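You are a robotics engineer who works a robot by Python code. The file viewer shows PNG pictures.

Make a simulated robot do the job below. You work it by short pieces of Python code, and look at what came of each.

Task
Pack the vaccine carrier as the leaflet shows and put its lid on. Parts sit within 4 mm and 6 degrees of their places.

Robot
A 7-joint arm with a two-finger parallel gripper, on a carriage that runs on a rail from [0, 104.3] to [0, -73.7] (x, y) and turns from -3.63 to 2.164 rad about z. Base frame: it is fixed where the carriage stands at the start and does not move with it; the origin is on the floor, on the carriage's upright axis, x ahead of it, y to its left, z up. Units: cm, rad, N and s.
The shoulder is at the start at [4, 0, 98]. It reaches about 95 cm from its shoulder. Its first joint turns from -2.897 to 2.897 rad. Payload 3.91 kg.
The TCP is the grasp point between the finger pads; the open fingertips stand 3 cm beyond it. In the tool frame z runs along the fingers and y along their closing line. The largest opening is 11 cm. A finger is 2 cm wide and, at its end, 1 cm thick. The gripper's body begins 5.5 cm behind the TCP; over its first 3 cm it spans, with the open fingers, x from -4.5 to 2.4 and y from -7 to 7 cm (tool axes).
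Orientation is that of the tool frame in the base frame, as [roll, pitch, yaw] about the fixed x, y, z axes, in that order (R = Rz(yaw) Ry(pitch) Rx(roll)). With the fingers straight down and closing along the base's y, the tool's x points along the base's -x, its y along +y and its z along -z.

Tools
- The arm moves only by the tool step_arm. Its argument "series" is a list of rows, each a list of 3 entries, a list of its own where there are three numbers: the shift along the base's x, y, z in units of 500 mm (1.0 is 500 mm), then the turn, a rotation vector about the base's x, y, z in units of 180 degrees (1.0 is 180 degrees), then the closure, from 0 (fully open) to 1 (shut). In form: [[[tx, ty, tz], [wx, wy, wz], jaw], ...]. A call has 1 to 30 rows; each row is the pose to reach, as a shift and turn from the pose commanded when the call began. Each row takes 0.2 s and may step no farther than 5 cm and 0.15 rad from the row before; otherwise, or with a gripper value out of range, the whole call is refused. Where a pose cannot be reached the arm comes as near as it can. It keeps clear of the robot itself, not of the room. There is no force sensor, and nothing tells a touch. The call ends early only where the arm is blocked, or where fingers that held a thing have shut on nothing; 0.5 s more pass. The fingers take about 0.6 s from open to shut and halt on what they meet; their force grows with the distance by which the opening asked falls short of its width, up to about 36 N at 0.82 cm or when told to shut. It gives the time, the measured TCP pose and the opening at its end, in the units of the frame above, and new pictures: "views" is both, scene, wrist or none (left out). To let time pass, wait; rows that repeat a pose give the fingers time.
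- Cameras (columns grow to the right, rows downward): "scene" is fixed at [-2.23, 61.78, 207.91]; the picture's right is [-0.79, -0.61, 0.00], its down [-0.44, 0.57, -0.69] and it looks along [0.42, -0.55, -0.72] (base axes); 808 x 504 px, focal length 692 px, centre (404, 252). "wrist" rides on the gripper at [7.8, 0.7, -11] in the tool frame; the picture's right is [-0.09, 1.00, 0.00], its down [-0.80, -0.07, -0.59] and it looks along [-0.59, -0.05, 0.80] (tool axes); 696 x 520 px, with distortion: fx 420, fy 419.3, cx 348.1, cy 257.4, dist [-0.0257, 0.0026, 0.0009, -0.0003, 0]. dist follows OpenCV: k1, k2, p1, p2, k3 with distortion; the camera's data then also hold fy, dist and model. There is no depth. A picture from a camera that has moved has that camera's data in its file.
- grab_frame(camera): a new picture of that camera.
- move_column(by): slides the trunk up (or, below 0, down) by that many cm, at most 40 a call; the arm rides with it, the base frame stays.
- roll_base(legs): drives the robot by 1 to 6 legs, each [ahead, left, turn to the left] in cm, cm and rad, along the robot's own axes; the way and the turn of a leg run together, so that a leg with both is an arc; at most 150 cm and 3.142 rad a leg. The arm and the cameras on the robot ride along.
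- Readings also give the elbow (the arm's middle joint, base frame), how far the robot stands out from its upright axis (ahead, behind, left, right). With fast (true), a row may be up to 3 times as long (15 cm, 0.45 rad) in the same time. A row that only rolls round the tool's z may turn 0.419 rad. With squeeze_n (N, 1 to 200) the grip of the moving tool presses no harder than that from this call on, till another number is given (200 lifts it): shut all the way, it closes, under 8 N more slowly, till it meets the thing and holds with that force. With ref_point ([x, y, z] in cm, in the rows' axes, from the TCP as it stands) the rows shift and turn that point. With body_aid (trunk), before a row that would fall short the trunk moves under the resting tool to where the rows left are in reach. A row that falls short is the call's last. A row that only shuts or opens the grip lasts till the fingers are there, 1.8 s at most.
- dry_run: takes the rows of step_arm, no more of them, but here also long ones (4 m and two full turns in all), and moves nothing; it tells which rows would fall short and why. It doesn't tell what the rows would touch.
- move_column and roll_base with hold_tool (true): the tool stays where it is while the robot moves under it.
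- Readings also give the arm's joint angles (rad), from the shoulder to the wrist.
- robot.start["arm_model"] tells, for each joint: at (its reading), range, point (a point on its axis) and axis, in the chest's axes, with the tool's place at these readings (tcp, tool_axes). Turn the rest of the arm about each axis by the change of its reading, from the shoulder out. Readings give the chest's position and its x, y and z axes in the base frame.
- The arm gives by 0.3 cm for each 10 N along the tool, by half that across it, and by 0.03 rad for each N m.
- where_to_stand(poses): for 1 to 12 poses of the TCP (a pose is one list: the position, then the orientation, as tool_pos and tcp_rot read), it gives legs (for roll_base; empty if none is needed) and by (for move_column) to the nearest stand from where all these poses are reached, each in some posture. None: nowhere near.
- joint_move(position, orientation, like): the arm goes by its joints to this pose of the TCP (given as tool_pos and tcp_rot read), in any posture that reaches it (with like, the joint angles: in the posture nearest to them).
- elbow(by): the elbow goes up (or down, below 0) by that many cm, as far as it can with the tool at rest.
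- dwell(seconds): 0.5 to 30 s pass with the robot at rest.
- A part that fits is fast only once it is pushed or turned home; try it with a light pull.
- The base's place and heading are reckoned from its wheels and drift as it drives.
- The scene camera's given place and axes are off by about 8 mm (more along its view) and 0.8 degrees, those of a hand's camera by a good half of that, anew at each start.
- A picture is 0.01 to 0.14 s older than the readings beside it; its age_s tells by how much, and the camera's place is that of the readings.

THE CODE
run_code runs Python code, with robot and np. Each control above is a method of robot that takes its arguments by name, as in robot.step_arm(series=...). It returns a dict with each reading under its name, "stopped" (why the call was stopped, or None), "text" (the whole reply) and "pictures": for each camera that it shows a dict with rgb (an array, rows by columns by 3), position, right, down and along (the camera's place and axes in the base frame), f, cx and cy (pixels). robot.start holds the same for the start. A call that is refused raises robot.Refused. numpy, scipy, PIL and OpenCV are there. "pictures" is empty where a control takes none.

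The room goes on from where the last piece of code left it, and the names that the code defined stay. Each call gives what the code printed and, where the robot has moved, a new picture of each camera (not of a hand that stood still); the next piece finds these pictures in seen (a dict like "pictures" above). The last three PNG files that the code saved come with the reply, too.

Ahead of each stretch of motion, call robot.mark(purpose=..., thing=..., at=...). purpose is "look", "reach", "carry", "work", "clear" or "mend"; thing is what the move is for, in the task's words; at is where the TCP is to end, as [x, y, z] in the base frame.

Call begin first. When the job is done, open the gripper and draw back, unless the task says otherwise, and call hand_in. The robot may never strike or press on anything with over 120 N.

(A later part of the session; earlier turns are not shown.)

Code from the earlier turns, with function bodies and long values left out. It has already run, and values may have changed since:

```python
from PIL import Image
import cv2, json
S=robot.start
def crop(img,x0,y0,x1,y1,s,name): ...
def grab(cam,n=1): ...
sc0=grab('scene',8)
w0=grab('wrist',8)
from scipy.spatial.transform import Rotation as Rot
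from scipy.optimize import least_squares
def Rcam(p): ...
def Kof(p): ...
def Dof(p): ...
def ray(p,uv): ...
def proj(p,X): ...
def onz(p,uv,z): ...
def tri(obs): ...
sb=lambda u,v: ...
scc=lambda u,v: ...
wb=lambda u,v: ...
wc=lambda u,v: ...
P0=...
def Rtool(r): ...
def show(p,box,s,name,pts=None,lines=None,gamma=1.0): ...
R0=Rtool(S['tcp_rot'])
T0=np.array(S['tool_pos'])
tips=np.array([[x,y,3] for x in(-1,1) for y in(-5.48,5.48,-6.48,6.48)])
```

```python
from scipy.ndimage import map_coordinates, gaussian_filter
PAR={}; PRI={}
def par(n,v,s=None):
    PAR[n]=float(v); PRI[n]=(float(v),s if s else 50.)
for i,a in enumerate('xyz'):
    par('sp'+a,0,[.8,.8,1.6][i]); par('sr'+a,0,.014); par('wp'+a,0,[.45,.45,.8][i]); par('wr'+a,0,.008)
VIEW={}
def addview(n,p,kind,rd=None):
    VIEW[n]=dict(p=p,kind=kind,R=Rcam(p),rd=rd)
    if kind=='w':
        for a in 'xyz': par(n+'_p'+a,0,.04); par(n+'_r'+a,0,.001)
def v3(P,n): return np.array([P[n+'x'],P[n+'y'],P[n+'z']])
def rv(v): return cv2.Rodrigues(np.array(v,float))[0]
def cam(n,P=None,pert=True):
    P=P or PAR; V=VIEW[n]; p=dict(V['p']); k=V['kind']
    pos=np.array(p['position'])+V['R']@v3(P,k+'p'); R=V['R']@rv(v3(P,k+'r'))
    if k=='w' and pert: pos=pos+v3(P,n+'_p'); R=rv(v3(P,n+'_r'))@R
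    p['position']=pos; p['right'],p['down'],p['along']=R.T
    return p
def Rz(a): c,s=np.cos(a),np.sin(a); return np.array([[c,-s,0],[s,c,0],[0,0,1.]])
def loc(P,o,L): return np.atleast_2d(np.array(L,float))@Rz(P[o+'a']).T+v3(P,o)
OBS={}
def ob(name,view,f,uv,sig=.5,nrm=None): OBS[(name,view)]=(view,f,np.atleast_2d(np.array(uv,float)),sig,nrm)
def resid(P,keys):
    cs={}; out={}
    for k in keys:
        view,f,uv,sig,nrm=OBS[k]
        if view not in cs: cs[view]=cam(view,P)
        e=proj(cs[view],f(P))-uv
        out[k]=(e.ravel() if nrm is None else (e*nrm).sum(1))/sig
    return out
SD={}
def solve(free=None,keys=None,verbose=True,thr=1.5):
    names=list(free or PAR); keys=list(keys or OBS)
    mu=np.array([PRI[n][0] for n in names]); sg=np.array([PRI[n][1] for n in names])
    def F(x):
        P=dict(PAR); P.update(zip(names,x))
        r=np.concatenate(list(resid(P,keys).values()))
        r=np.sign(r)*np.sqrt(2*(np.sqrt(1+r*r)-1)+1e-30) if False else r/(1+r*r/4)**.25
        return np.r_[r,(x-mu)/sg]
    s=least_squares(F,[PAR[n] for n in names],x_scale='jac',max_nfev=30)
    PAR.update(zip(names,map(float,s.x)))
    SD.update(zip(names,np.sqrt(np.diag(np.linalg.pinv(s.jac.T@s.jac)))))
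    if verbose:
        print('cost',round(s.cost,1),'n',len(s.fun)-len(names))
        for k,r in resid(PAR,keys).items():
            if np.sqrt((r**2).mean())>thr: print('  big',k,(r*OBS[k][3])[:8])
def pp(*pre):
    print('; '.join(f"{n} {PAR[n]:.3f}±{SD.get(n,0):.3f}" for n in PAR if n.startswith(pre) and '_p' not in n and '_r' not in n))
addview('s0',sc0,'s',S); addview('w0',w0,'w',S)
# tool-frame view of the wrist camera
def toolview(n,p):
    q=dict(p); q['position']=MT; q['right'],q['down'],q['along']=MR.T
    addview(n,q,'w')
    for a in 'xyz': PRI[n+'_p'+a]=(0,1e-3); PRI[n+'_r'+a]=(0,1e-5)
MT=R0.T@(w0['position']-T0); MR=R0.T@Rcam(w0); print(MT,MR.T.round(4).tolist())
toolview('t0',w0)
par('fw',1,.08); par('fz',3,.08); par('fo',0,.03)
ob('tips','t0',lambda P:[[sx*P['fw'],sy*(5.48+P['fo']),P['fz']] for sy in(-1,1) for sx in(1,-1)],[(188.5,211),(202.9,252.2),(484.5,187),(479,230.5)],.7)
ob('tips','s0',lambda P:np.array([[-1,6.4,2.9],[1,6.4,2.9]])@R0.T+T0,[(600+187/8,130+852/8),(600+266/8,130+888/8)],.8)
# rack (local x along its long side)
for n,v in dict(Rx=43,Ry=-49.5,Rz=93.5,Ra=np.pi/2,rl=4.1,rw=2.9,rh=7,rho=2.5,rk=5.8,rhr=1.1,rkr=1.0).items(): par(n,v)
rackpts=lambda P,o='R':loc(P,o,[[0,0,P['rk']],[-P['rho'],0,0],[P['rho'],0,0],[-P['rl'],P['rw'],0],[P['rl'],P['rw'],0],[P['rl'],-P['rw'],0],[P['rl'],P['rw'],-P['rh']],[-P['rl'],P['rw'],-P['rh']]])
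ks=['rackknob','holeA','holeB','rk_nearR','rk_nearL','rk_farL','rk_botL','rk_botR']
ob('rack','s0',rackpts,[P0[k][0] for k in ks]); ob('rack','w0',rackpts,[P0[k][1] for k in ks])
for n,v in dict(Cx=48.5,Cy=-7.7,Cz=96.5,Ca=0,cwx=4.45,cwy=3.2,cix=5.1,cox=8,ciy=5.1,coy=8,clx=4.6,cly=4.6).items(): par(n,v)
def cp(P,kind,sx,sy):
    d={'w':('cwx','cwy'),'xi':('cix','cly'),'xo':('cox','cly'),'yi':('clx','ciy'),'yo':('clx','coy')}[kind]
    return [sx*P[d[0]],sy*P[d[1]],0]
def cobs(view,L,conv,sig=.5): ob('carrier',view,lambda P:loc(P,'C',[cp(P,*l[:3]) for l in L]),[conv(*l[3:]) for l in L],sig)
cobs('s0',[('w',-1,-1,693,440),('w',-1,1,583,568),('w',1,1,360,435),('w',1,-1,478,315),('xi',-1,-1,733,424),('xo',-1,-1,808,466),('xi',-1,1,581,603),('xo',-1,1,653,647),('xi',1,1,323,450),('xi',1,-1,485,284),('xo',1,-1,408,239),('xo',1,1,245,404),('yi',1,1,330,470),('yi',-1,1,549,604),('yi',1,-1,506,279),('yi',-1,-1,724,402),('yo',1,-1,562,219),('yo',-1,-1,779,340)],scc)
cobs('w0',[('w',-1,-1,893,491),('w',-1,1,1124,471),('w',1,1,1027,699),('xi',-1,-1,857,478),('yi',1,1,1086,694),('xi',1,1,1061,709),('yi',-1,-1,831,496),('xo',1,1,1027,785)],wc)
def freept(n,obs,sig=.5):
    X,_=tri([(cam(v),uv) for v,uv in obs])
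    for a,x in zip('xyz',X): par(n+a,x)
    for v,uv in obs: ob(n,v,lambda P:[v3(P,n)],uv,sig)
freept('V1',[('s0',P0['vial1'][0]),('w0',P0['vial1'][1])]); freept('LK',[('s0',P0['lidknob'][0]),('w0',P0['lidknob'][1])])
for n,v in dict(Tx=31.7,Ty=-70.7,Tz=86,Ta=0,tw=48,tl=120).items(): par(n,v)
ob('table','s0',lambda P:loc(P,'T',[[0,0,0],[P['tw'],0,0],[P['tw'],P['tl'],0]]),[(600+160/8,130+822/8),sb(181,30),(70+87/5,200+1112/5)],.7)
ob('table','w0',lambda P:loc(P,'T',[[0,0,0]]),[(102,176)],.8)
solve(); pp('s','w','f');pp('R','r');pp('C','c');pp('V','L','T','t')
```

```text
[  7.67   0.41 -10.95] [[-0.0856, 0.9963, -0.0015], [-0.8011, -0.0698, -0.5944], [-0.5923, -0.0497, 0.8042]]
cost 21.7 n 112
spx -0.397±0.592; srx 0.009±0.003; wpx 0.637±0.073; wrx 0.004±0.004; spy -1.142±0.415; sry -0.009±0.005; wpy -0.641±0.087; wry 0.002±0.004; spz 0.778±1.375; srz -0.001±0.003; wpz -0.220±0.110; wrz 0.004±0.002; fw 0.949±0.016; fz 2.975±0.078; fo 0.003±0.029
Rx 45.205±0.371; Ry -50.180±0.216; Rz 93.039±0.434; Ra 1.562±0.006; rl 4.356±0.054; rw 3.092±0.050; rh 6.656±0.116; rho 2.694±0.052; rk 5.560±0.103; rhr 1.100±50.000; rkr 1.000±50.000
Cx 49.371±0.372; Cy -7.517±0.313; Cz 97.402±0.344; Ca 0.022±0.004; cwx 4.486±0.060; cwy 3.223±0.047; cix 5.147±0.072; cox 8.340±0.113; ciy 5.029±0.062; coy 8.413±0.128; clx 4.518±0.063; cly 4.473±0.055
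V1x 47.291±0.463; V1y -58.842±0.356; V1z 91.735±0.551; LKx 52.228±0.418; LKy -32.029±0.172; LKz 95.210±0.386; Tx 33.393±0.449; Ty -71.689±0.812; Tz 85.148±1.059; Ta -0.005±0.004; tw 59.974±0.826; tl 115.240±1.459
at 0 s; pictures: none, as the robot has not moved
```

```python
c=cam('s0')
s10=lambda u,v:(455+u/10,150+v/10)
for uv in [(528,868),(660,732),(785,603)]: print('pack bottom corner',onz(c,s10(*uv),86.4))
for uv in [(270,568),(475,552),(885,522)]: print('pack bottom near edge',onz(cam('w0'),wb(*uv),86.4))
for z in (98,99,100):
    print(z,[onz(c,s10(*uv),z) for uv in [(325,532),(466,395),(601,265),(731,142)]], onz(c,s10(577,525),z))
print('vial2',onz(c,sb(279,500),86), onz(c,sb(285,408),91.4))
def rotpsi(psi): return Rz(np.radians(psi))@np.diag([-1.,1,-1])
def eul(psi): return Rot.from_matrix(rotpsi(psi)).as_euler('xyz').tolist()
poses=[[45,-50,99]+eul(-90),[49,-7.5,115]+eul(0),[47,-59,93]+eul(0),[69,-45,93]+eul(0),[69,-45,108]+eul(0),[56,-63,116]+eul(0),[56,-63,99]+eul(0),[56,-7.5,116]+eul(90),[49,-1,116]+eul(0)]
print(robot.where_to_stand(poses=poses))
```

```text
pack bottom corner [ 54.65 -52.02  86.4 ]
pack bottom corner [ 54.6  -58.28  86.4 ]
pack bottom corner [ 54.56 -64.45  86.4 ]
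pack bottom near edge [ 54.52 -65.97  86.4 ]
pack bottom near edge [ 54.46 -59.59  86.4 ]
pack bottom near edge [ 54.41 -47.13  86.4 ]
98 [array([ 59.2 , -48.03,  98.  ]), array([ 59.21, -54.3 ,  98.  ]), array([ 59.19, -60.51,  98.  ]), array([ 59.13, -66.65,  98.  ])] [ 54.58 -51.89  98.  ]
99 [array([ 58.66, -47.04,  99.  ]), array([ 58.66, -53.25,  99.  ]), array([ 58.64, -59.4 ,  99.  ]), array([ 58.58, -65.49,  99.  ])] [ 54.08 -50.86  99.  ]
100 [array([ 58.11, -46.06, 100.  ]), array([ 58.11, -52.21, 100.  ]), array([ 58.1, -58.3, 100. ]), array([ 58.03, -64.33, 100.  ])] [ 53.57 -49.84 100.  ]
vial2 [ 69.88 -47.04  86.  ] [ 69.78 -46.97  91.4 ]
{'stopped': None, 'text': 'legs: [[0.0, -29.99, 0.0]]\nby: 10.0', 'legs': [[0.0, -29.99, 0.0]], 'by': 10.0, 'pictures': {}}
at 0 s; pictures: scene, wrist
```

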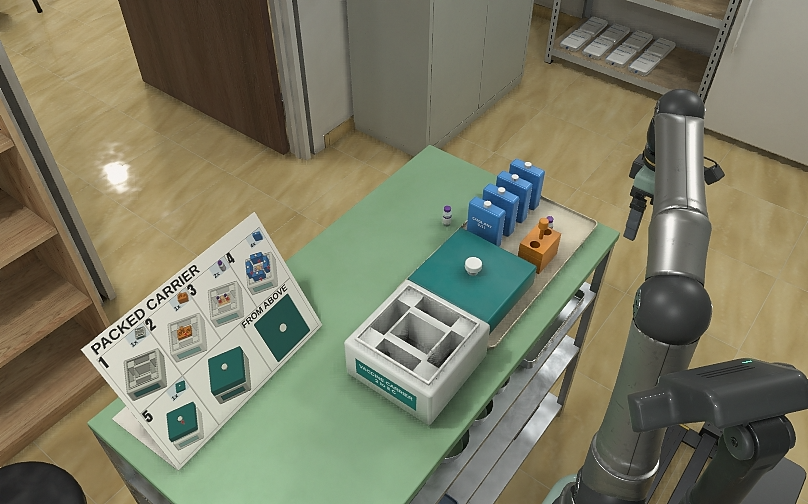

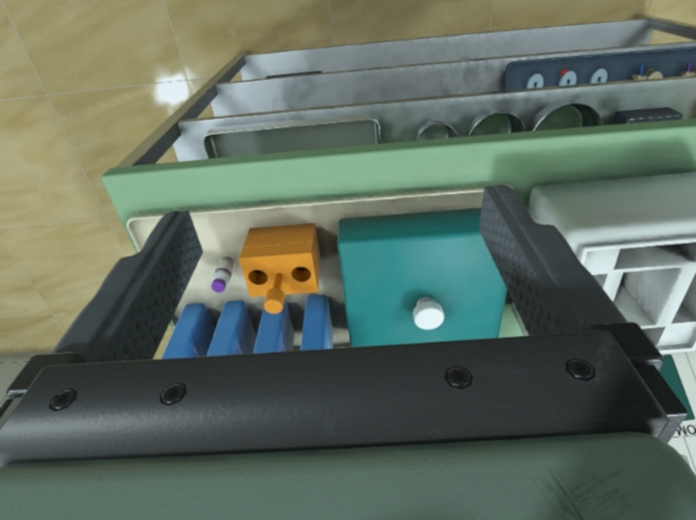

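```python
from scipy.spatial.transform import Slerp
CMD=dict(p=np.array(S['tool_pos'],float),R=rotpsi(0),w=11.0)
LAST=[S]; LOG=[]
def jaw(w): return float(np.clip(1-w/11.,0,1))
def plan(wps,v=20.,wv=.6,blend=3.,minrows=2):
    """wps: list of (pos,psi or R,opening). Corners are rounded, speed eases in and out."""
    Ps=[CMD['p']]+[np.array(w[0],float) for w in wps]
    Rs=[CMD['R']]+[rotpsi(w[1]) if np.isscalar(w[1]) else w[1] for w in wps]
    Ws=[CMD['w']]+[w[2] for w in wps]
    Q=np.array([np.r_[p,Rot.from_matrix(R@CMD['R'].T).as_rotvec(),w] for p,R,w in zip(Ps,Rs,Ws)])
    path=[Q[0]]
    for i in range(1,len(Q)-1):
        la=np.linalg.norm(Q[i,:3]-Q[i-1,:3])+1e-9; lb=np.linalg.norm(Q[i+1,:3]-Q[i,:3])+1e-9
        a=Q[i]+(Q[i-1]-Q[i])*min(.5,blend/la); b=Q[i]+(Q[i+1]-Q[i])*min(.5,blend/lb)
        path+=[(1-t)**2*a+2*t*(1-t)*Q[i]+t*t*b for t in np.linspace(0,1,9)]
    path=np.array(path+[Q[-1]]); d=np.diff(path,axis=0)
    dt=np.maximum(np.linalg.norm(d[:,:3],axis=1)/v,np.linalg.norm(d[:,3:6],axis=1)/wv)+1e-6
    s=np.r_[0,np.cumsum(dt)]
    for n in range(minrows,60):
        prof=np.minimum(1,np.minimum(np.arange(1,n+1),np.arange(n,0,-1))/2.5)
        if prof.sum()*.2>=s[-1]: break
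    t=np.cumsum(prof)/prof.sum()*s[-1]
    X=np.array([np.interp(t,s,path[:,k]) for k in range(7)]).T
    rows=[[((x[:3]-CMD['p'])/50).tolist(),(x[3:6]/np.pi).tolist(),jaw(x[6])] for x in X]
    return rows,dict(p=Ps[-1],R=Rs[-1],w=Ws[-1])
def rep(r):
    LAST[0]=r; LOG.append((dict(CMD),{k:v for k,v in r.items() if k!='pictures'}))
    e=np.degrees(Rot.from_matrix(Rtool(r['tcp_rot'])@CMD['R'].T).as_rotvec())
    print('t',r['t'],'stopped',r['stopped'],'pos',r['tool_pos'],'err',np.array(r['tool_pos'])-CMD['p'],'rot err',e,'open',r['opening'],'q',r['joint angles'],'base',r['robot x, y, heading'])
def go(wps,v=20.,wv=.6,blend=3.,minrows=2,extra=None,**kw):
    rows,c=plan(wps,v,wv,blend,minrows)
    for w in (extra or []): rows.append([rows[-1][0],rows[-1][1],jaw(w)]); c['w']=w
    r=robot.step_arm(series=rows,**kw); CMD.update(c); rep(r)
    if r['stopped']: print(r['text'])
    return r
robot.mark(purpose='reach',thing='vial rack',at=[45.2,-50.2,99.2])
r=go([([39,-48,115],-30,11)])
w1=grab('wrist',4); s1=grab('scene',4); r1=r
r=robot.roll_base(legs=[[0,-35,0]],hold_tool=True); rep(r)
r=robot.move_column(by=13,hold_tool=True); rep(r); print(r['text'])
w2=grab('wrist',4); s2=grab('scene',4); r2=r
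for w,r in((w1,r1),(w2,r2)):
    R=Rtool(r['tcp_rot']); print(R.T@(w['position']-r['tool_pos']),np.degrees(Rot.from_matrix(R.T@Rcam(w)@MR.T).as_rotvec()))
```

```text
t 1.9 stopped None pos [39.0, -47.93, 114.87] err [ 0.    0.07 -0.13] rot err [-0.07  0.17  0.23] open 10.96 q [0.944, 0.583, 0.012, 0.878, -0.01, 1.682, -0.415] base [0.02, 0.29, 0.002]
t 9.2 stopped None pos [39.13, -47.13, 114.83] err [ 0.13  0.87 -0.17] rot err [0.06 0.29 0.63] open 10.96 q [0.564, -0.068, 0.197, 1.766, 0.012, 1.445, 0.15] base [0.38, -34.31, 0.006]
t 11.7 stopped None pos [39.14, -47.16, 114.79] err [ 0.14  0.84 -0.21] rot err [0.06 0.29 0.63] open 10.96 q [0.576, 0.003, 0.223, 2.056, -0.002, 1.087, 0.168] base [0.38, -34.32, 0.006]
t: 11.7
tool_pos: [39.14, -47.16, 114.79]
tcp_rot: [-3.14, -0.005, 2.629]
opening: 10.96
joint angles: [0.576, 0.003, 0.223, 2.056, -0.002, 1.087, 0.168]
elbow: [7.75, -35.97, 148.77]
trunk travel left (down, up): [-55.5, 3.5]
robot x, y, heading: [0.38, -34.32, 0.006]
stands out: [44.4, 20.9, 159.8, 60.3]
chest position: [-0.03, -34.36, 110.81]
chest axes: [[1.0, 0.0031, 0.0], [-0.0031, 1.0, 0.0], [0.0, 0.0, 1.0]]
[  7.67   0.53 -10.95] [0.11 0.09 0.12]
[  7.73   0.56 -11.02] [ 0.14 -0.02  0.41]
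at 12 s; pictures: scene, wrist
```

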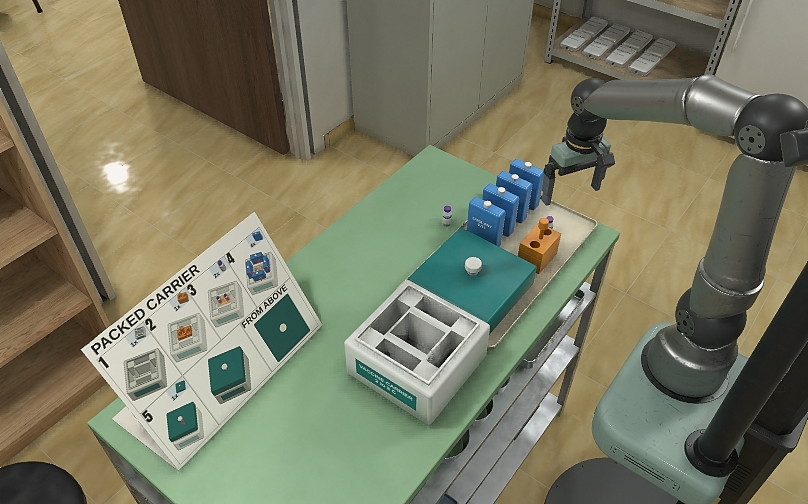

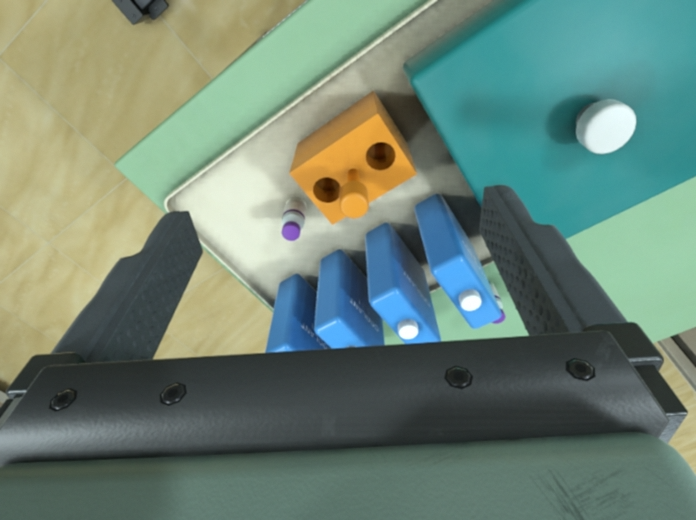

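```python
par('ox',0,.5);par('oy',0,.8);par('oa',0,.01)
OLD={'w0','w1'}
def oldT(P,X): return (np.array(X)-[0,-34,0])@Rz(P['oa']).T+[P['ox'],P['oy']-34,0]
def cam(n,P=None,pert=True):
    P=P or PAR; V=VIEW[n]; p=dict(V['p']); k=V['kind']
    pos=np.array(p['position'])+V['R']@v3(P,k+'p'); R=V['R']@rv(v3(P,k+'r'))
    if k=='w' and pert: pos=pos+v3(P,n+'_p'); R=rv(v3(P,n+'_r'))@R
    if n in OLD: pos=oldT(P,pos); R=Rz(P['oa'])@R
    p['position']=pos; p['right'],p['down'],p['along']=R.T
    return p
addview('w1',w1,'w',r1);addview('w2',w2,'w',r2);addview('s2',s2,'s',r2)
def circ(c,r,a0=0,a1=360,n=24):
    a=np.radians(np.linspace(a0,a1,n)); return np.array(c)+r*np.c_[np.cos(a),np.sin(a),0*a]
def rect(a,b,z=0,c=(0,0)): return np.array([[-a,-b,z],[a,-b,z],[a,b,z],[-a,b,z],[-a,-b,z]])+[c[0],c[1],0]
def racklines(P,o='R'):
    L=[rect(P['rl'],P['rw']),rect(P['rl'],P['rw'],-P['rh']),circ([P['rho'],0,0],P['rhr']),circ([-P['rho'],0,0],P['rhr']),circ([0,0,P['rk']],P['rkr'])]
    return [loc(P,o,l) for l in L]
show(cam('w2'),(260,80,440,260),6,'a.png',[v3(PAR,'V1')],racklines(PAR))
show(cam('w1'),(260,80,440,260),6,'b.png',[v3(PAR,'V1')],racklines(PAR))
show(cam('s2'),(525,130,625,215),10,'c.png',tips@Rtool(r2['tcp_rot']).T+r2['tool_pos'],gamma=.6)
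print(w1['position'],w2['position'])
```

```text
[ 32.64 -43.65 125.83] [ 32.74 -42.89 125.85]
at 12 s; pictures: a.png, b.png, c.png
```

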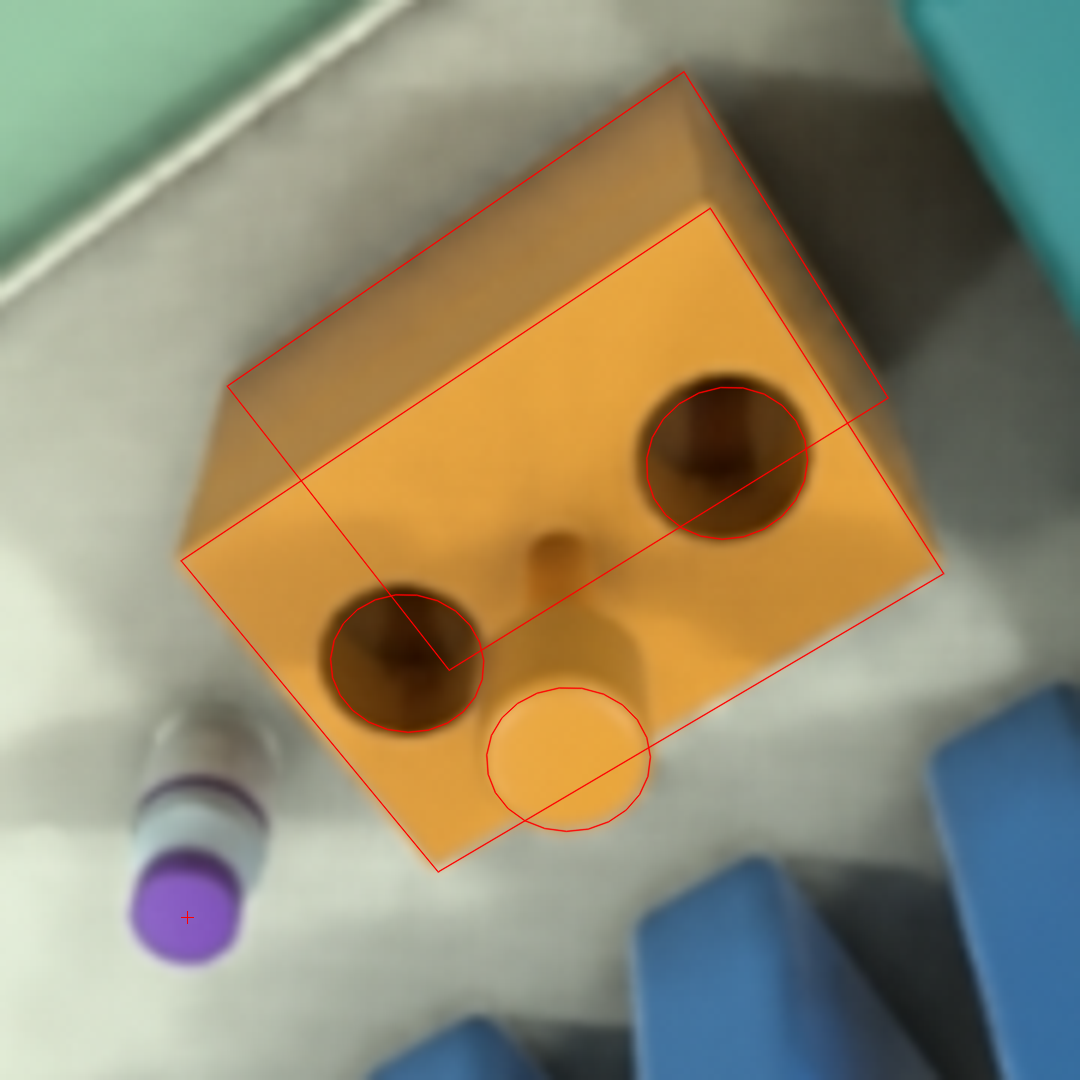

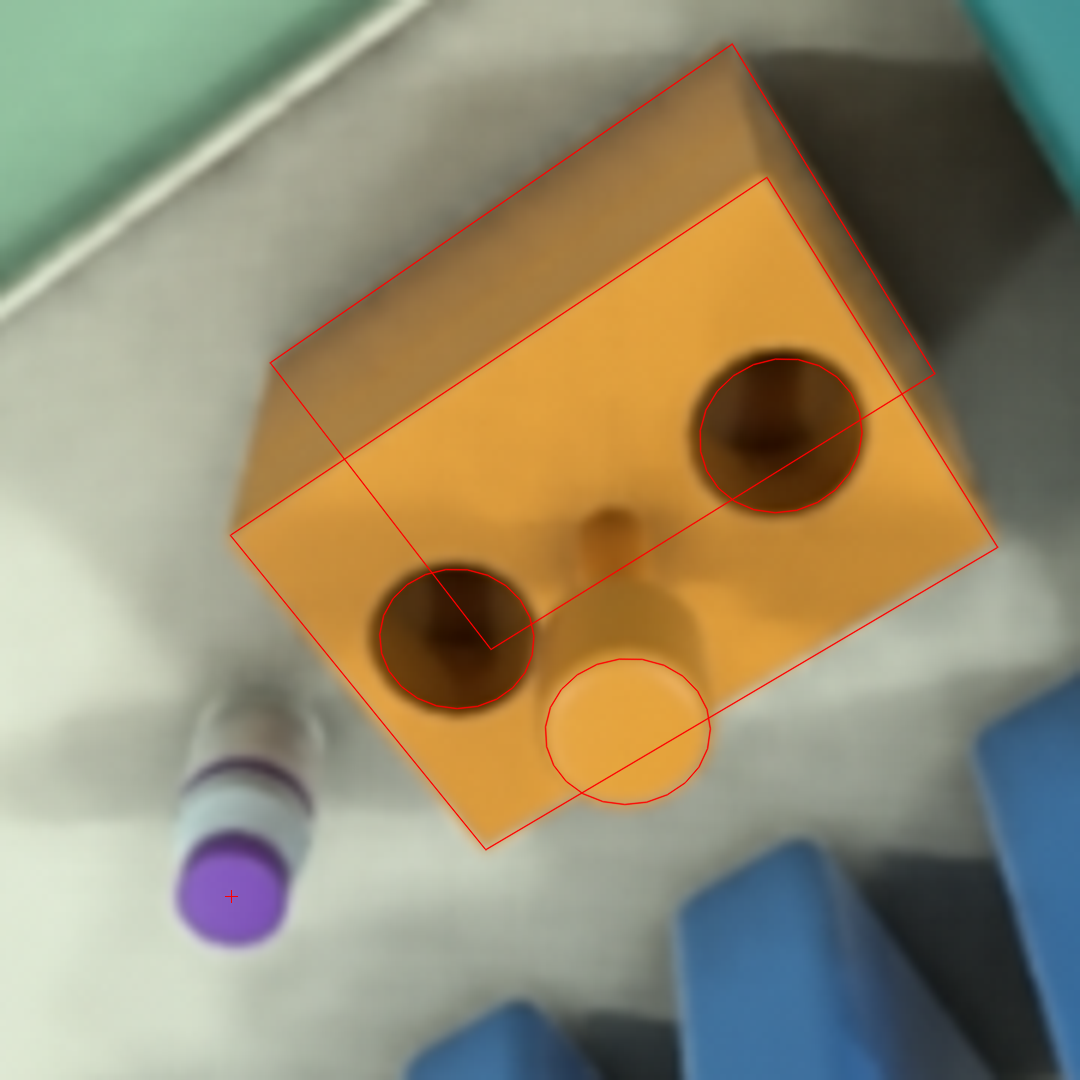

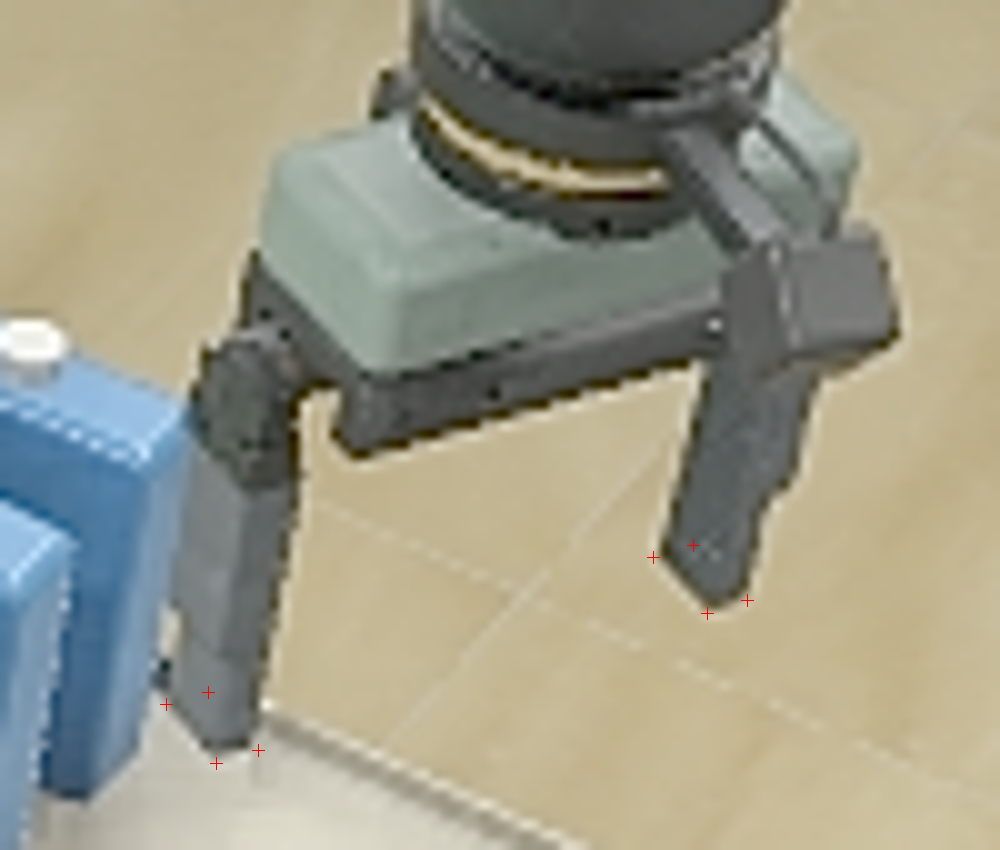

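```python
def edges(name,view,curve,ts,r=3.,sig=.5,minG=4.,mask=None):
    """curve(P,ts)->Nx3. Looks for the strongest colour step across the curve."""
    c=cam(view); ts=np.array(ts,float); img=VIEW[view]['p']['rgb'].astype(float)
    uv=proj(c,curve(PAR,ts)); t=proj(c,curve(PAR,ts+1e-3))-uv; t/=np.linalg.norm(t,axis=1)[:,None]; n=np.c_[-t[:,1],t[:,0]]
    ss=np.arange(-r-1,r+1.01,.1); keep=[];out=[]
    for i in range(len(ts)):
        if not(6<uv[i,0]<img.shape[1]-6 and 6<uv[i,1]<img.shape[0]-6): continue
        if mask is not None and not mask(uv[i]): continue
        pr=0
        for o in(-1,0,1):
            q=uv[i]+o*t[i]+ss[:,None]*n[i]-.5
            pr=pr+np.array([map_coordinates(img[...,k],[q[:,1],q[:,0]],order=1) for k in range(3)])/3
        g=np.linalg.norm(gaussian_filter(pr,(0,6),order=(0,1),mode='nearest'),axis=0)*10
        g=g[10:-10]; j=g.argmax()
        if 0<j<len(g)-1 and g[j]>minG: keep.append(i); out.append(uv[i]+ss[j+10]*n[i])
    if not keep: OBS.pop((name,view),None); return 0
    tk=ts[keep]; ob(name,view,lambda P:curve(P,tk),out,sig,n[keep]); return len(keep)
def seg(f): 
    def cu(P,t):
        a,b=f(P); return a+np.outer(t,b-a)
    return cu
def arc(f):
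    def cu(P,t):
        c,r=f(P); return np.array(c)+r*np.c_[np.cos(t),np.sin(t),0*t]
    return cu
T6=np.linspace(.12,.88,6); A12=np.linspace(0,2*np.pi,12,endpoint=False)
def rseg(o,a,b): return seg(lambda P:loc(P,o,np.array([a,b])*[P['rl'],P['rw'],-P['rh']]))
RE={'t+y':([-1,1,0],[1,1,0]),'t-y':([-1,-1,0],[1,-1,0]),'t+x':([1,-1,0],[1,1,0]),'t-x':([-1,-1,0],[-1,1,0]),
    'b+y':([-1,1,1],[1,1,1]),'b-y':([-1,-1,1],[1,-1,1]),'b+x':([1,-1,1],[1,1,1]),'b-x':([-1,-1,1],[-1,1,1]),
    'v++':([1,1,0],[1,1,1]),'v+-':([1,-1,0],[1,-1,1]),'v-+':([-1,1,0],[-1,1,1]),'v--':([-1,-1,0],[-1,-1,1])}
def rackedges(view,names,o='R',holes=(1,-1),r=3,sig=.5):
    n=[edges(o+k,view,rseg(o,*RE[k]),T6,r,sig) for k in names]
    for s in holes: n.append(edges(o+'h%d'%s,view,arc(lambda P,s=s:(loc(P,o,[s*P['rho'],0,0])[0],P['rhr'])),A12,r,sig))
    return n
del OBS[('rack','w0')]
par('vcr',.8);par('lkr',2.)
for v in('w0','w1','w2'):
    print(rackedges(v,['t+y','t-y','t+x','t-x','b+y','v-+','v+-']))
    print(edges('V1c',v,arc(lambda P:(v3(P,'V1'),P['vcr'])),np.linspace(-2.3,1.,7),2.5))
    print(edges('Rk',v,arc(lambda P:(loc(P,'R',[0,0,P['rk']])[0],P['rkr'])),np.linspace(-1,1.,4),2.5))
print(rackedges('s0',['t+y','t+x','v-+','v+-'],holes=(1,),r=2))
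w6=lambda u,v:(260+u/6,80+v/6)
ob('LK','w2',lambda P:[v3(P,'LK')],(609,126),2)
ob('table','w2',lambda P:loc(P,'T',[[0,0,0]]),[(115,165)],1.)
def tooltrue(n,P=None):
    """tool pose that goes with a wrist view"""
    P=P or PAR; V=VIEW[n]; R=rv(v3(P,n+'_r'))@V['R']@MR.T
    return np.array(V['p']['position'])+v3(P,n+'_p')-R@MT,R
def intool(P,n,L):
    T,R=tooltrue(n,P); X=np.atleast_2d(np.array(L,float))@R.T+T
    return oldT(P,X) if n in OLD else X
ob('tips','s0',lambda P:intool(P,'w0',[[-.95,6.4,2.8],[.95,6.4,2.8]]),[(600+187/8,130+852/8),(600+266/8,130+888/8)],.8)
ob('tips','s2',lambda P:intool(P,'w2',[[-.95,-5.48,3],[.95,-5.48,3],[.95,5.48,3]]),[(525+65.8,130+55.4),(525+71.1,130+61.1),(525+25.8,130+74.5)],.6)
solve(); pp('s','w','f','o');pp('R','r');pp('C','c');pp('V','v','L','T','t')
```

```text
[6, 4, 6, 5, 6, 6, 4, 12, 12]
7
4
[6, 4, 6, 6, 6, 6, 4, 12, 12]
7
4
[6, 5, 6, 6, 6, 6, 4, 12, 12]
7
4
[6, 5, 6, 5, 12]
cost 70.5 n 359
  big ('Rv+-', 'w1') [0.23 1.29 2.56 0.06]
  big ('Rt-y', 'w2') [-0.08 -3.56  0.14 -0.16 -0.06]
  big ('Rv+-', 'w2') [ 0.41  1.77 -0.04  0.33]
  big ('Rt+x', 's0') [-0.23 -0.13  1.76 -0.05 -0.05]
spx -0.666±0.463; srx 0.006±0.003; wpx 0.608±0.041; wrx 0.008±0.002; spy -1.373±0.362; sry -0.008±0.003; wpy -0.585±0.061; wry 0.003±0.002; spz 0.583±0.749; srz -0.003±0.003; wpz -0.210±0.101; wrz 0.004±0.002; fw 0.947±0.016; fz 2.975±0.073; fo 0.002±0.028; ox -0.035±0.082; oy 0.058±0.135; oa -0.001±0.003
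Rx 45.086±0.089; Ry -50.105±0.080; Rz 92.999±0.166; Ra 1.568±0.003; rl 4.384±0.021; rw 3.081±0.016; rh 6.901±0.058; rho 2.709±0.015; rk 5.553±0.064; rhr 1.187±0.008; rkr 1.065±0.028
Cx 49.302±0.180; Cy -7.403±0.170; Cz 97.305±0.197; Ca 0.023±0.004; cwx 4.485±0.041; cwy 3.221±0.039; cix 5.147±0.050; cox 8.343±0.074; ciy 5.031±0.046; coy 8.425±0.106; clx 4.520±0.043; cly 4.472±0.040
V1x 47.303±0.119; V1y -58.840±0.123; V1z 91.539±0.212; LKx 52.106±0.173; LKy -31.929±0.106; LKz 95.120±0.217; Tx 33.202±0.129; Ty -71.516±0.269; Tz 85.230±0.377; Ta -0.003±0.004; tw 59.985±0.376; tl 115.247±0.623; vcr 0.891±0.018
at 12 s; pictures: none, as the robot has not moved
```

```python
a5=np.radians(5); tl_=np.arccos(.8041)
MR=np.array([[-np.sin(a5),np.cos(a5),0],[-np.cos(tl_)*np.cos(a5),-np.cos(tl_)*np.sin(a5),-np.sin(tl_)],[-np.sin(tl_)*np.cos(a5),-np.sin(tl_)*np.sin(a5),np.cos(tl_)]]).T
MT=np.array([7.8,.68,-11.])
def chk(n):
    V=VIEW[n]; R=V['R']@MR.T; T=np.array(V['p']['position'])-R@MT; r=V['rd']
    print(n,'cam-derived TCP',T,'minus reading',T-r['tool_pos'],'rot vs reading',np.degrees(Rot.from_matrix(R@Rtool(r['tcp_rot']).T).as_rotvec()),'euler',np.degrees(Rot.from_matrix(R@np.diag([-1.,1,-1])).as_euler('zxy')))
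for n in('w0','w1','w2'): chk(n)
NV=[2]
def snap(k=4):
    NV[0]+=1; i=NV[0]
    addview('w%d'%i,grab('wrist',k),'w',LAST[0]); addview('s%d'%i,grab('scene',k),'s',LAST[0]); chk('w%d'%i); return 'w%d'%i
CMD['p']=np.array([39.14,-47.2,114.85]); CMD['R']=rotpsi(-29.5)
r=go([([45.1,-50.1,105],-90,5)]); snap()
show(cam('w3'),(180,80,500,350),4,'a.png',[v3(PAR,'V1')],racklines(PAR))
```

```text
w0 cam-derived TCP [ 21.96 -40.39 122.79] minus reading [ 0.13 -0.24 -0.05] rot vs reading [ 0.09 -0.    0.09] euler [-0.    0.05 -0.  ]
w1 cam-derived TCP [ 39.02 -48.13 114.81] minus reading [ 0.02 -0.2  -0.06] rot vs reading [ 0.02  0.08 -0.03] euler [-29.8   -0.05   0.26]
w2 cam-derived TCP [ 39.12 -47.34 114.82] minus reading [-0.02 -0.18  0.03] rot vs reading [-0.06  0.01 -0.32] euler [-29.69   0.     0.3 ]
t 14.5 stopped None pos [44.98, -49.98, 104.96] err [-0.12  0.12 -0.04] rot err [ 0.23  0.03 -0.16] open 4.93 q [0.463, 0.288, 0.106, 2.0, -0.037, 0.859, 1.241] base [0.38, -34.32, 0.006]
w3 cam-derived TCP [ 45.06 -50.18 104.86] minus reading [ 0.08 -0.2  -0.1 ] rot vs reading [-0.03  0.09 -0.03] euler [-90.19   0.2    0.13]
at 15 s; pictures: scene, wrist, a.png
```

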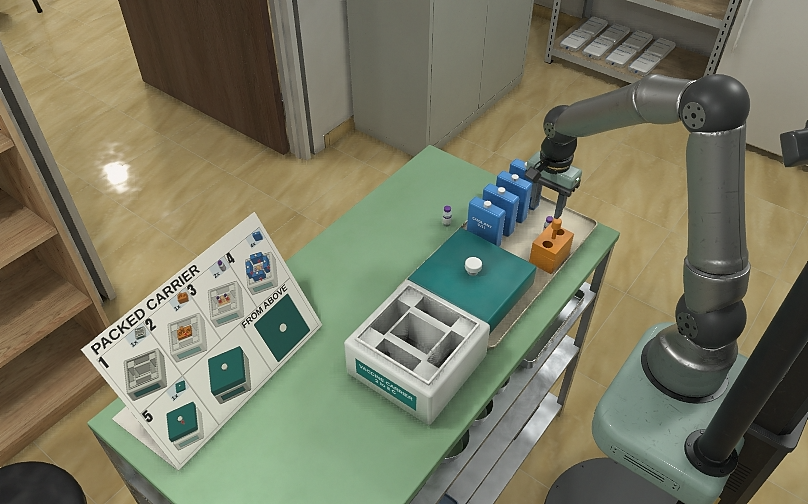

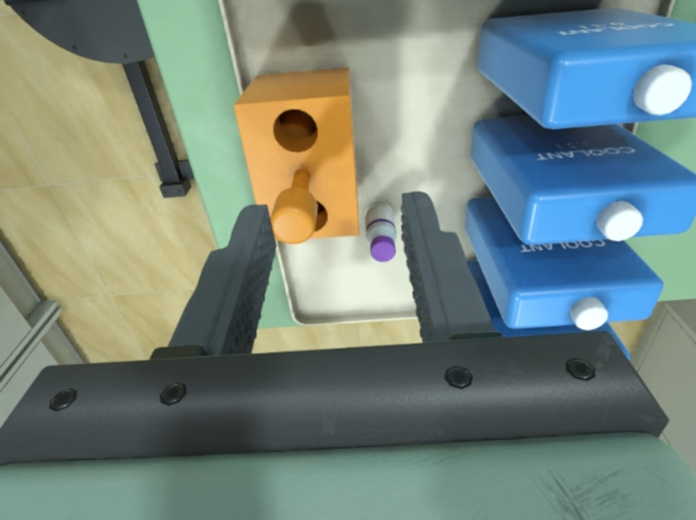

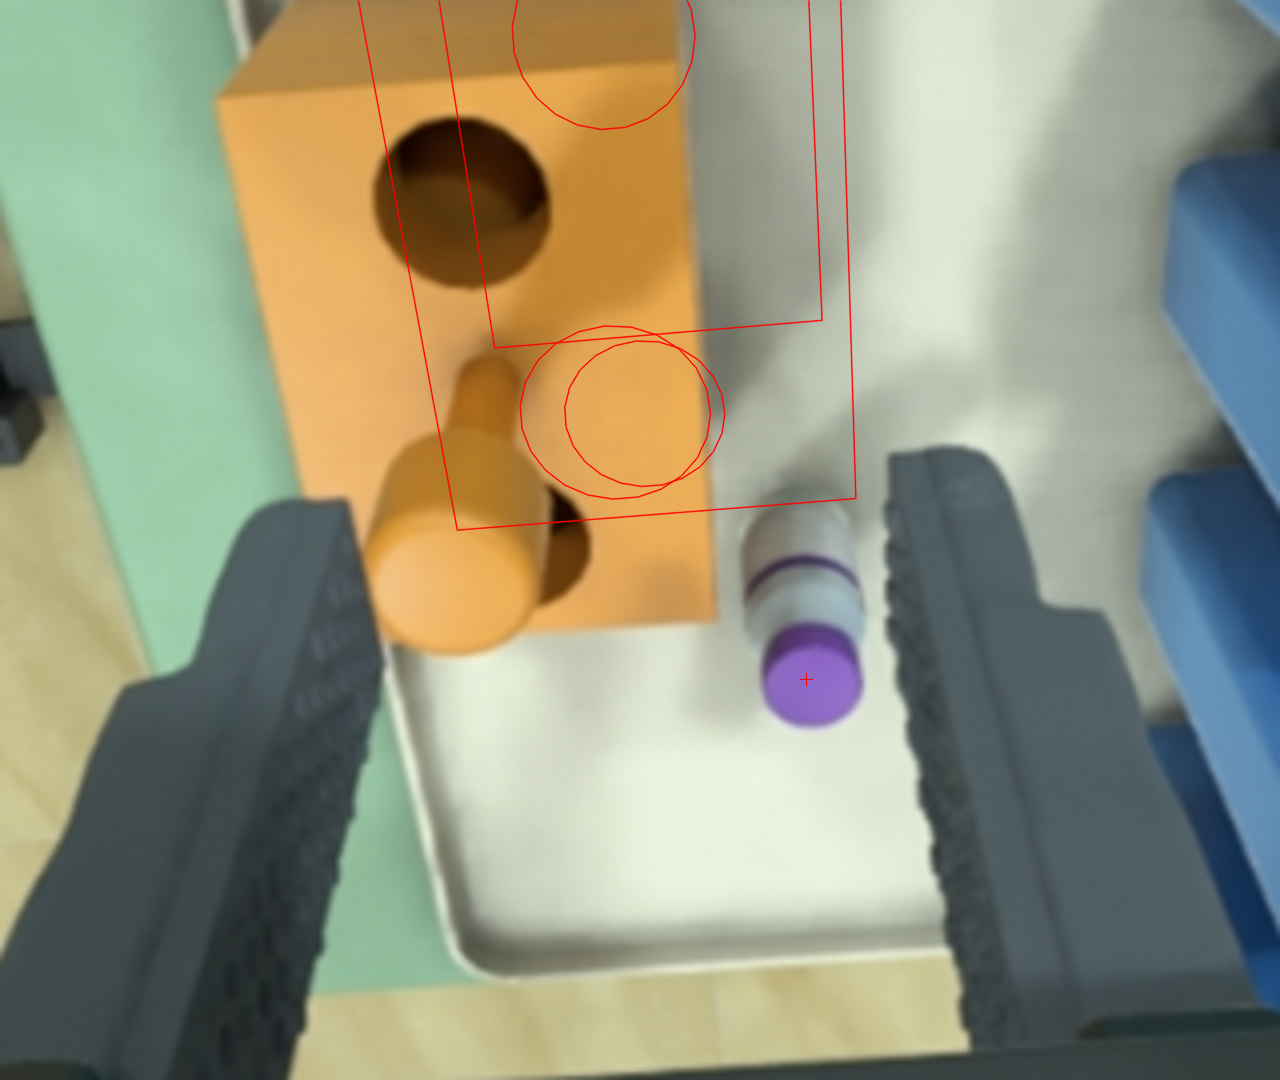

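```python
toolview('t0',w0); toolview('t3',VIEW['w3']['p'])
w4_=lambda u,v:(180+u/4,80+v/4)
ob('tips','t3',lambda P:[[P['fw'],-(4.93/2+P['fo']),P['fz']],[-P['fw'],-(4.93/2+P['fo']),P['fz']],[P['fw'],(4.93/2+P['fo']),P['fz']]],[w4_(347,498),w4_(387,668),w4_(889,455)],.7)
c=cam('w3')
cs=[onz(c,w4_(*uv),93) for uv in[(217,100),(679,61),(718,621)]]; print(cs)
ctr=(cs[0]+cs[2])/2
for n,v in dict(Qx=ctr[0],Qy=ctr[1],Qz=93,Qa=np.arctan2(*(cs[1]-cs[2])[[1,0]])).items(): par(n,v)
_loc=loc
def loc(P,o,L):
    t=v3(P,o)
    if o=='Q': t[2]=P['Rz']
    return np.atleast_2d(np.array(L,float))@Rz(P[o+'a']).T+t
for it in range(2):
    print(rackedges('w3',['t+y','t-y','t+x','t-x','b+x','v++'],o='Q',holes=(1,)))
    print(edges('Qk','w3',arc(lambda P:(loc(P,'Q',[0,0,P['rk']])[0],P['rkr'])),np.linspace(-2.2,-.9,4),3))
    print(edges('V1c','w3',arc(lambda P:(v3(P,'V1'),P['vcr'])),np.linspace(-3,-.1,7),3))
    print(rackedges('s3',['t+y','t+x','t-y','v-+','v+-','b+y'],o='Q',holes=(1,),r=2))
    solve()
pp('s','w','f','o');pp('R','Q','r');pp('C','c');pp('V','v','L','T','t')
for n in('w0','w1','w2','w3'): print(n,v3(PAR,n+'_p'),np.degrees(v3(PAR,n+'_r')))
show(cam('w3'),(200,50,440,280),4,'a.png',[v3(PAR,'V1')],racklines(PAR,'Q'))
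show(cam('s3'),(430,140,620,300),6,'b.png',[v3(PAR,'V1')],racklines(PAR,'Q'))
d=np.abs(VIEW['s3']['p']['rgb'].astype(int)-sc0['rgb']).max(2); Image.fromarray(np.clip(d*3,0,255).astype(np.uint8)).save('c.png')
```

```text
[array([ 39.91, -47.71,  93.  ]), array([ 46.05, -47.79,  93.  ]), array([ 45.89, -56.54,  93.  ])]
[5, 6, 6, 5, 6, 6, 12]
4
7
[5, 6, 6, 6, 6, 1, 12]
cost 92.3 n 464
  big ('Rv+-', 'w1') [0.22 1.27 2.53 0.02]
  big ('Rt-y', 'w2') [-0.01 -3.5   0.2  -0.1  -0.01]
  big ('Rv+-', 'w2') [ 0.42  1.77 -0.04  0.32]
  big ('Rt+x', 's0') [-0.25 -0.15  1.73 -0.07 -0.08]
  big ('Qt-x', 'w3') [-0.18 -0.25 -0.32  2.32 -0.31]
  big ('Qt+x', 's3') [-0.07 -0.19  2.2   1.58 -0.03 -0.05]
[5, 6, 6, 5, 6, 6, 12]
4
7
[6, 6, 6, 6, 6, 2, 12]
cost 105.4 n 466
  big ('Rv+-', 'w1') [0.22 1.28 2.54 0.03]
  big ('Rt-y', 'w2') [ 0.01 -3.48  0.21 -0.09 -0.  ]
  big ('Rv+-', 'w2') [ 0.43  1.79 -0.03  0.33]
  big ('Rt+x', 's0') [-0.23 -0.13  1.76 -0.05 -0.05]
  big ('Qt-x', 'w3') [-0.12 -0.22 -0.31  2.3  -0.29]
  big ('Qv++', 'w3') [-0.25 -0.35  2.65  0.05  0.36 -0.54]
  big ('Qt+x', 's3') [-0.08 -0.07  1.93  1.63 -0.07 -0.07]
  big ('Qb+y', 's3') [1.77 1.78]
spx -0.557±0.433; srx 0.007±0.002; wpx 0.388±0.034; wrx 0.008±0.002; spy -1.371±0.350; sry -0.006±0.003; wpy -0.480±0.053; wry 0.003±0.002; spz 1.413±0.603; srz -0.004±0.003; wpz -0.157±0.089; wrz 0.004±0.002; fw 0.954±0.013; fz 2.968±0.071; fo 0.031±0.020; ox -0.063±0.080; oy 0.042±0.130; oa -0.000±0.003
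Rx 45.009±0.046; Ry -50.309±0.056; Rz 93.104±0.117; Ra 1.568±0.003; rl 4.371±0.015; rw 3.076±0.011; rh 6.898±0.049; rho 2.696±0.011; rk 5.527±0.054; rhr 1.188±0.006; rkr 1.060±0.026; Qx 42.667±0.041; Qy -52.182±0.056; Qz 93.000±50.000; Qa 1.558±0.003
Cx 49.191±0.150; Cy -7.749±0.132; Cz 97.406±0.164; Ca 0.023±0.004; cwx 4.462±0.039; cwy 3.207±0.037; cix 5.120±0.047; cox 8.295±0.067; ciy 5.009±0.043; coy 8.387±0.102; clx 4.495±0.040; cly 4.451±0.038
V1x 47.183±0.053; V1y -58.988±0.081; V1z 91.706±0.136; LKx 51.994±0.144; LKy -32.186±0.087; LKz 95.222±0.187; Tx 33.151±0.113; Ty -71.635±0.251; Tz 85.396±0.347; Ta -0.003±0.004; tw 59.684±0.312; tl 114.677±0.498; vcr 0.886±0.016
w0 [-0.01 -0.01 -0.  ] [-0.04  0.01  0.  ]
w1 [0.01 0.01 0.01] [ 0.01 -0.   -0.01]
w2 [-0.    0.01 -0.02] [ 0.03 -0.01  0.01]
w3 [-0.   -0.    0.01] [-0.01  0.   -0.  ]
at 15 s; pictures: a.png, b.png, c.png
```

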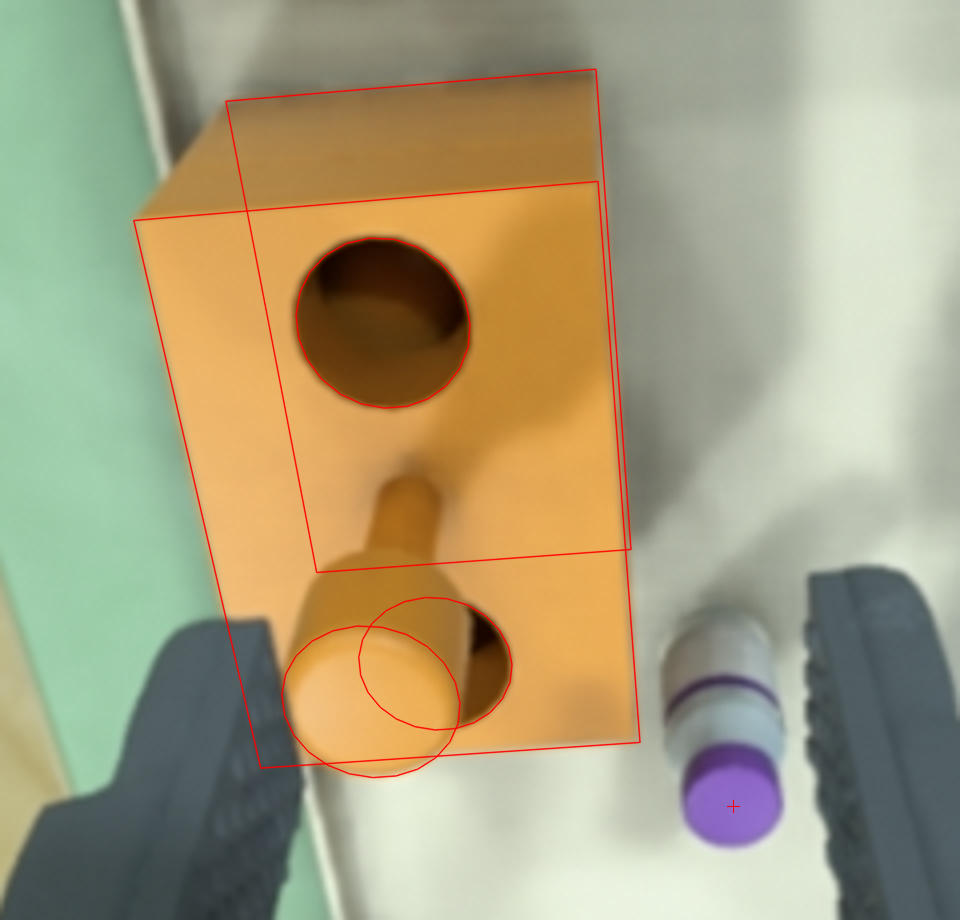

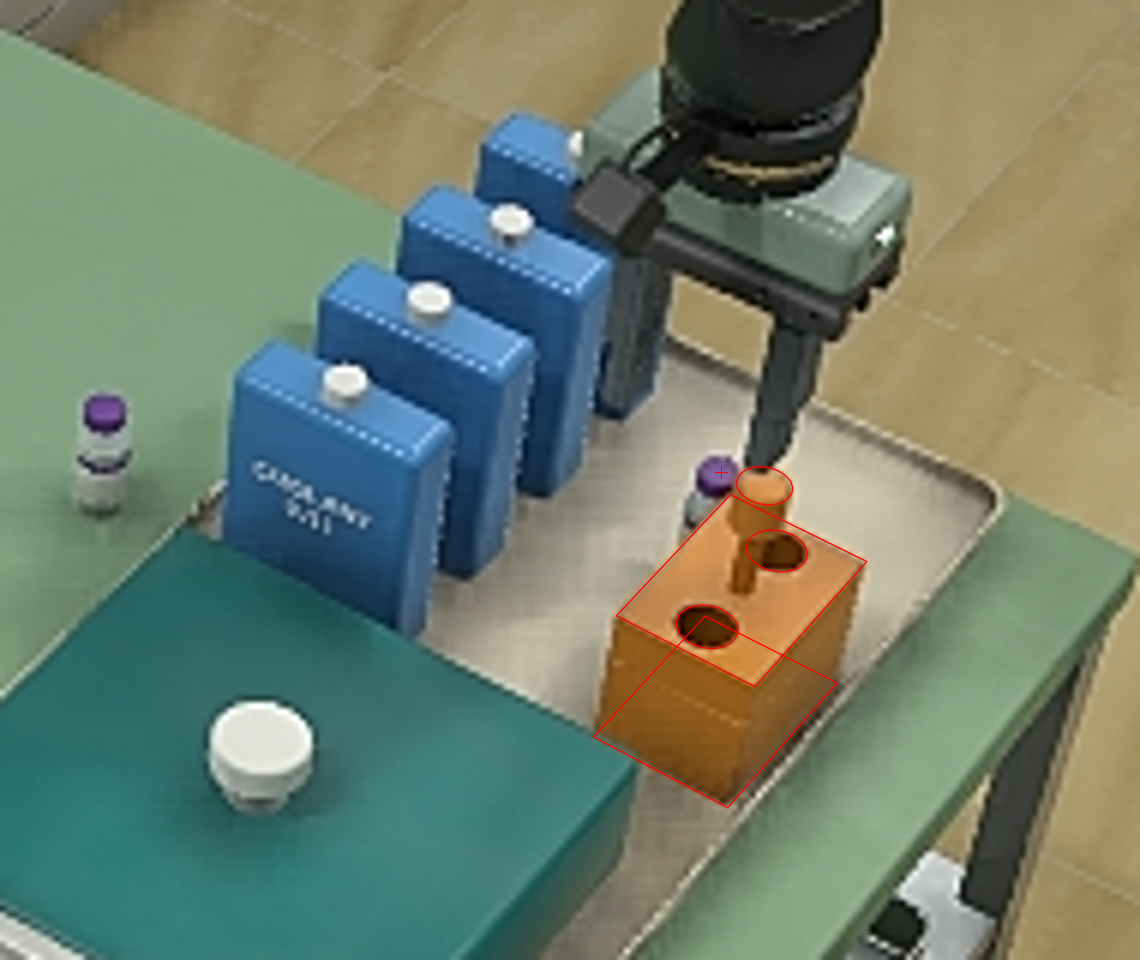

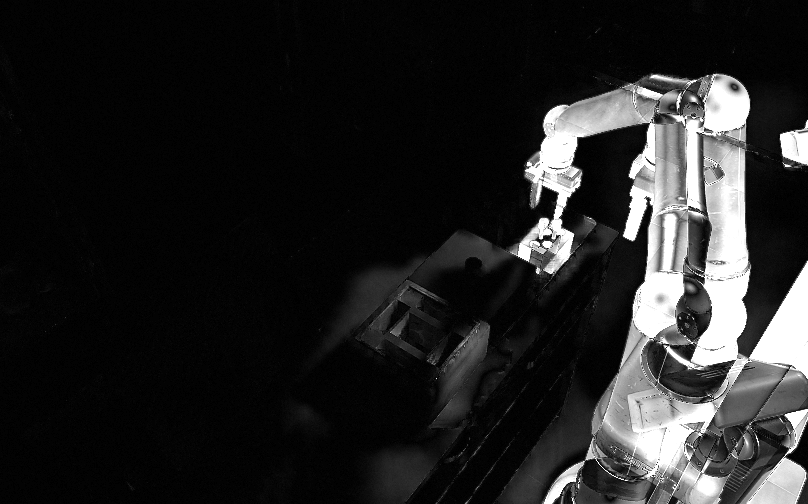

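```python
CMD['p']=np.array([45.06,-50.18,104.86])
robot.mark(purpose='reach',thing='vial rack',at=[42.67,-52.18,98.5])
r=go([([42.67,-52.18,102.8],-90.7,4.6),([42.67,-52.18,98.5],-90.7,3.8)],v=10,blend=1.2); snap()
show(cam('w4'),(200,0,480,330),3,'a.png',[v3(PAR,'V1')],racklines(PAR,'Q'))
```

```text
t 16.1 stopped None pos [42.61, -52.13, 98.55] err [-0.06  0.05  0.05] rot err [0.35 0.14 0.14] open 3.95 q [0.499, 0.37, 0.073, 2.1, -0.037, 0.675, 1.182] base [0.38, -34.32, 0.006]
w4 cam-derived TCP [ 42.68 -52.28  98.59] minus reading [ 0.07 -0.15  0.04] rot vs reading [-0.07  0.01  0.04] euler [-90.52   0.27   0.15]
at 16 s; pictures: scene, wrist, a.png
```

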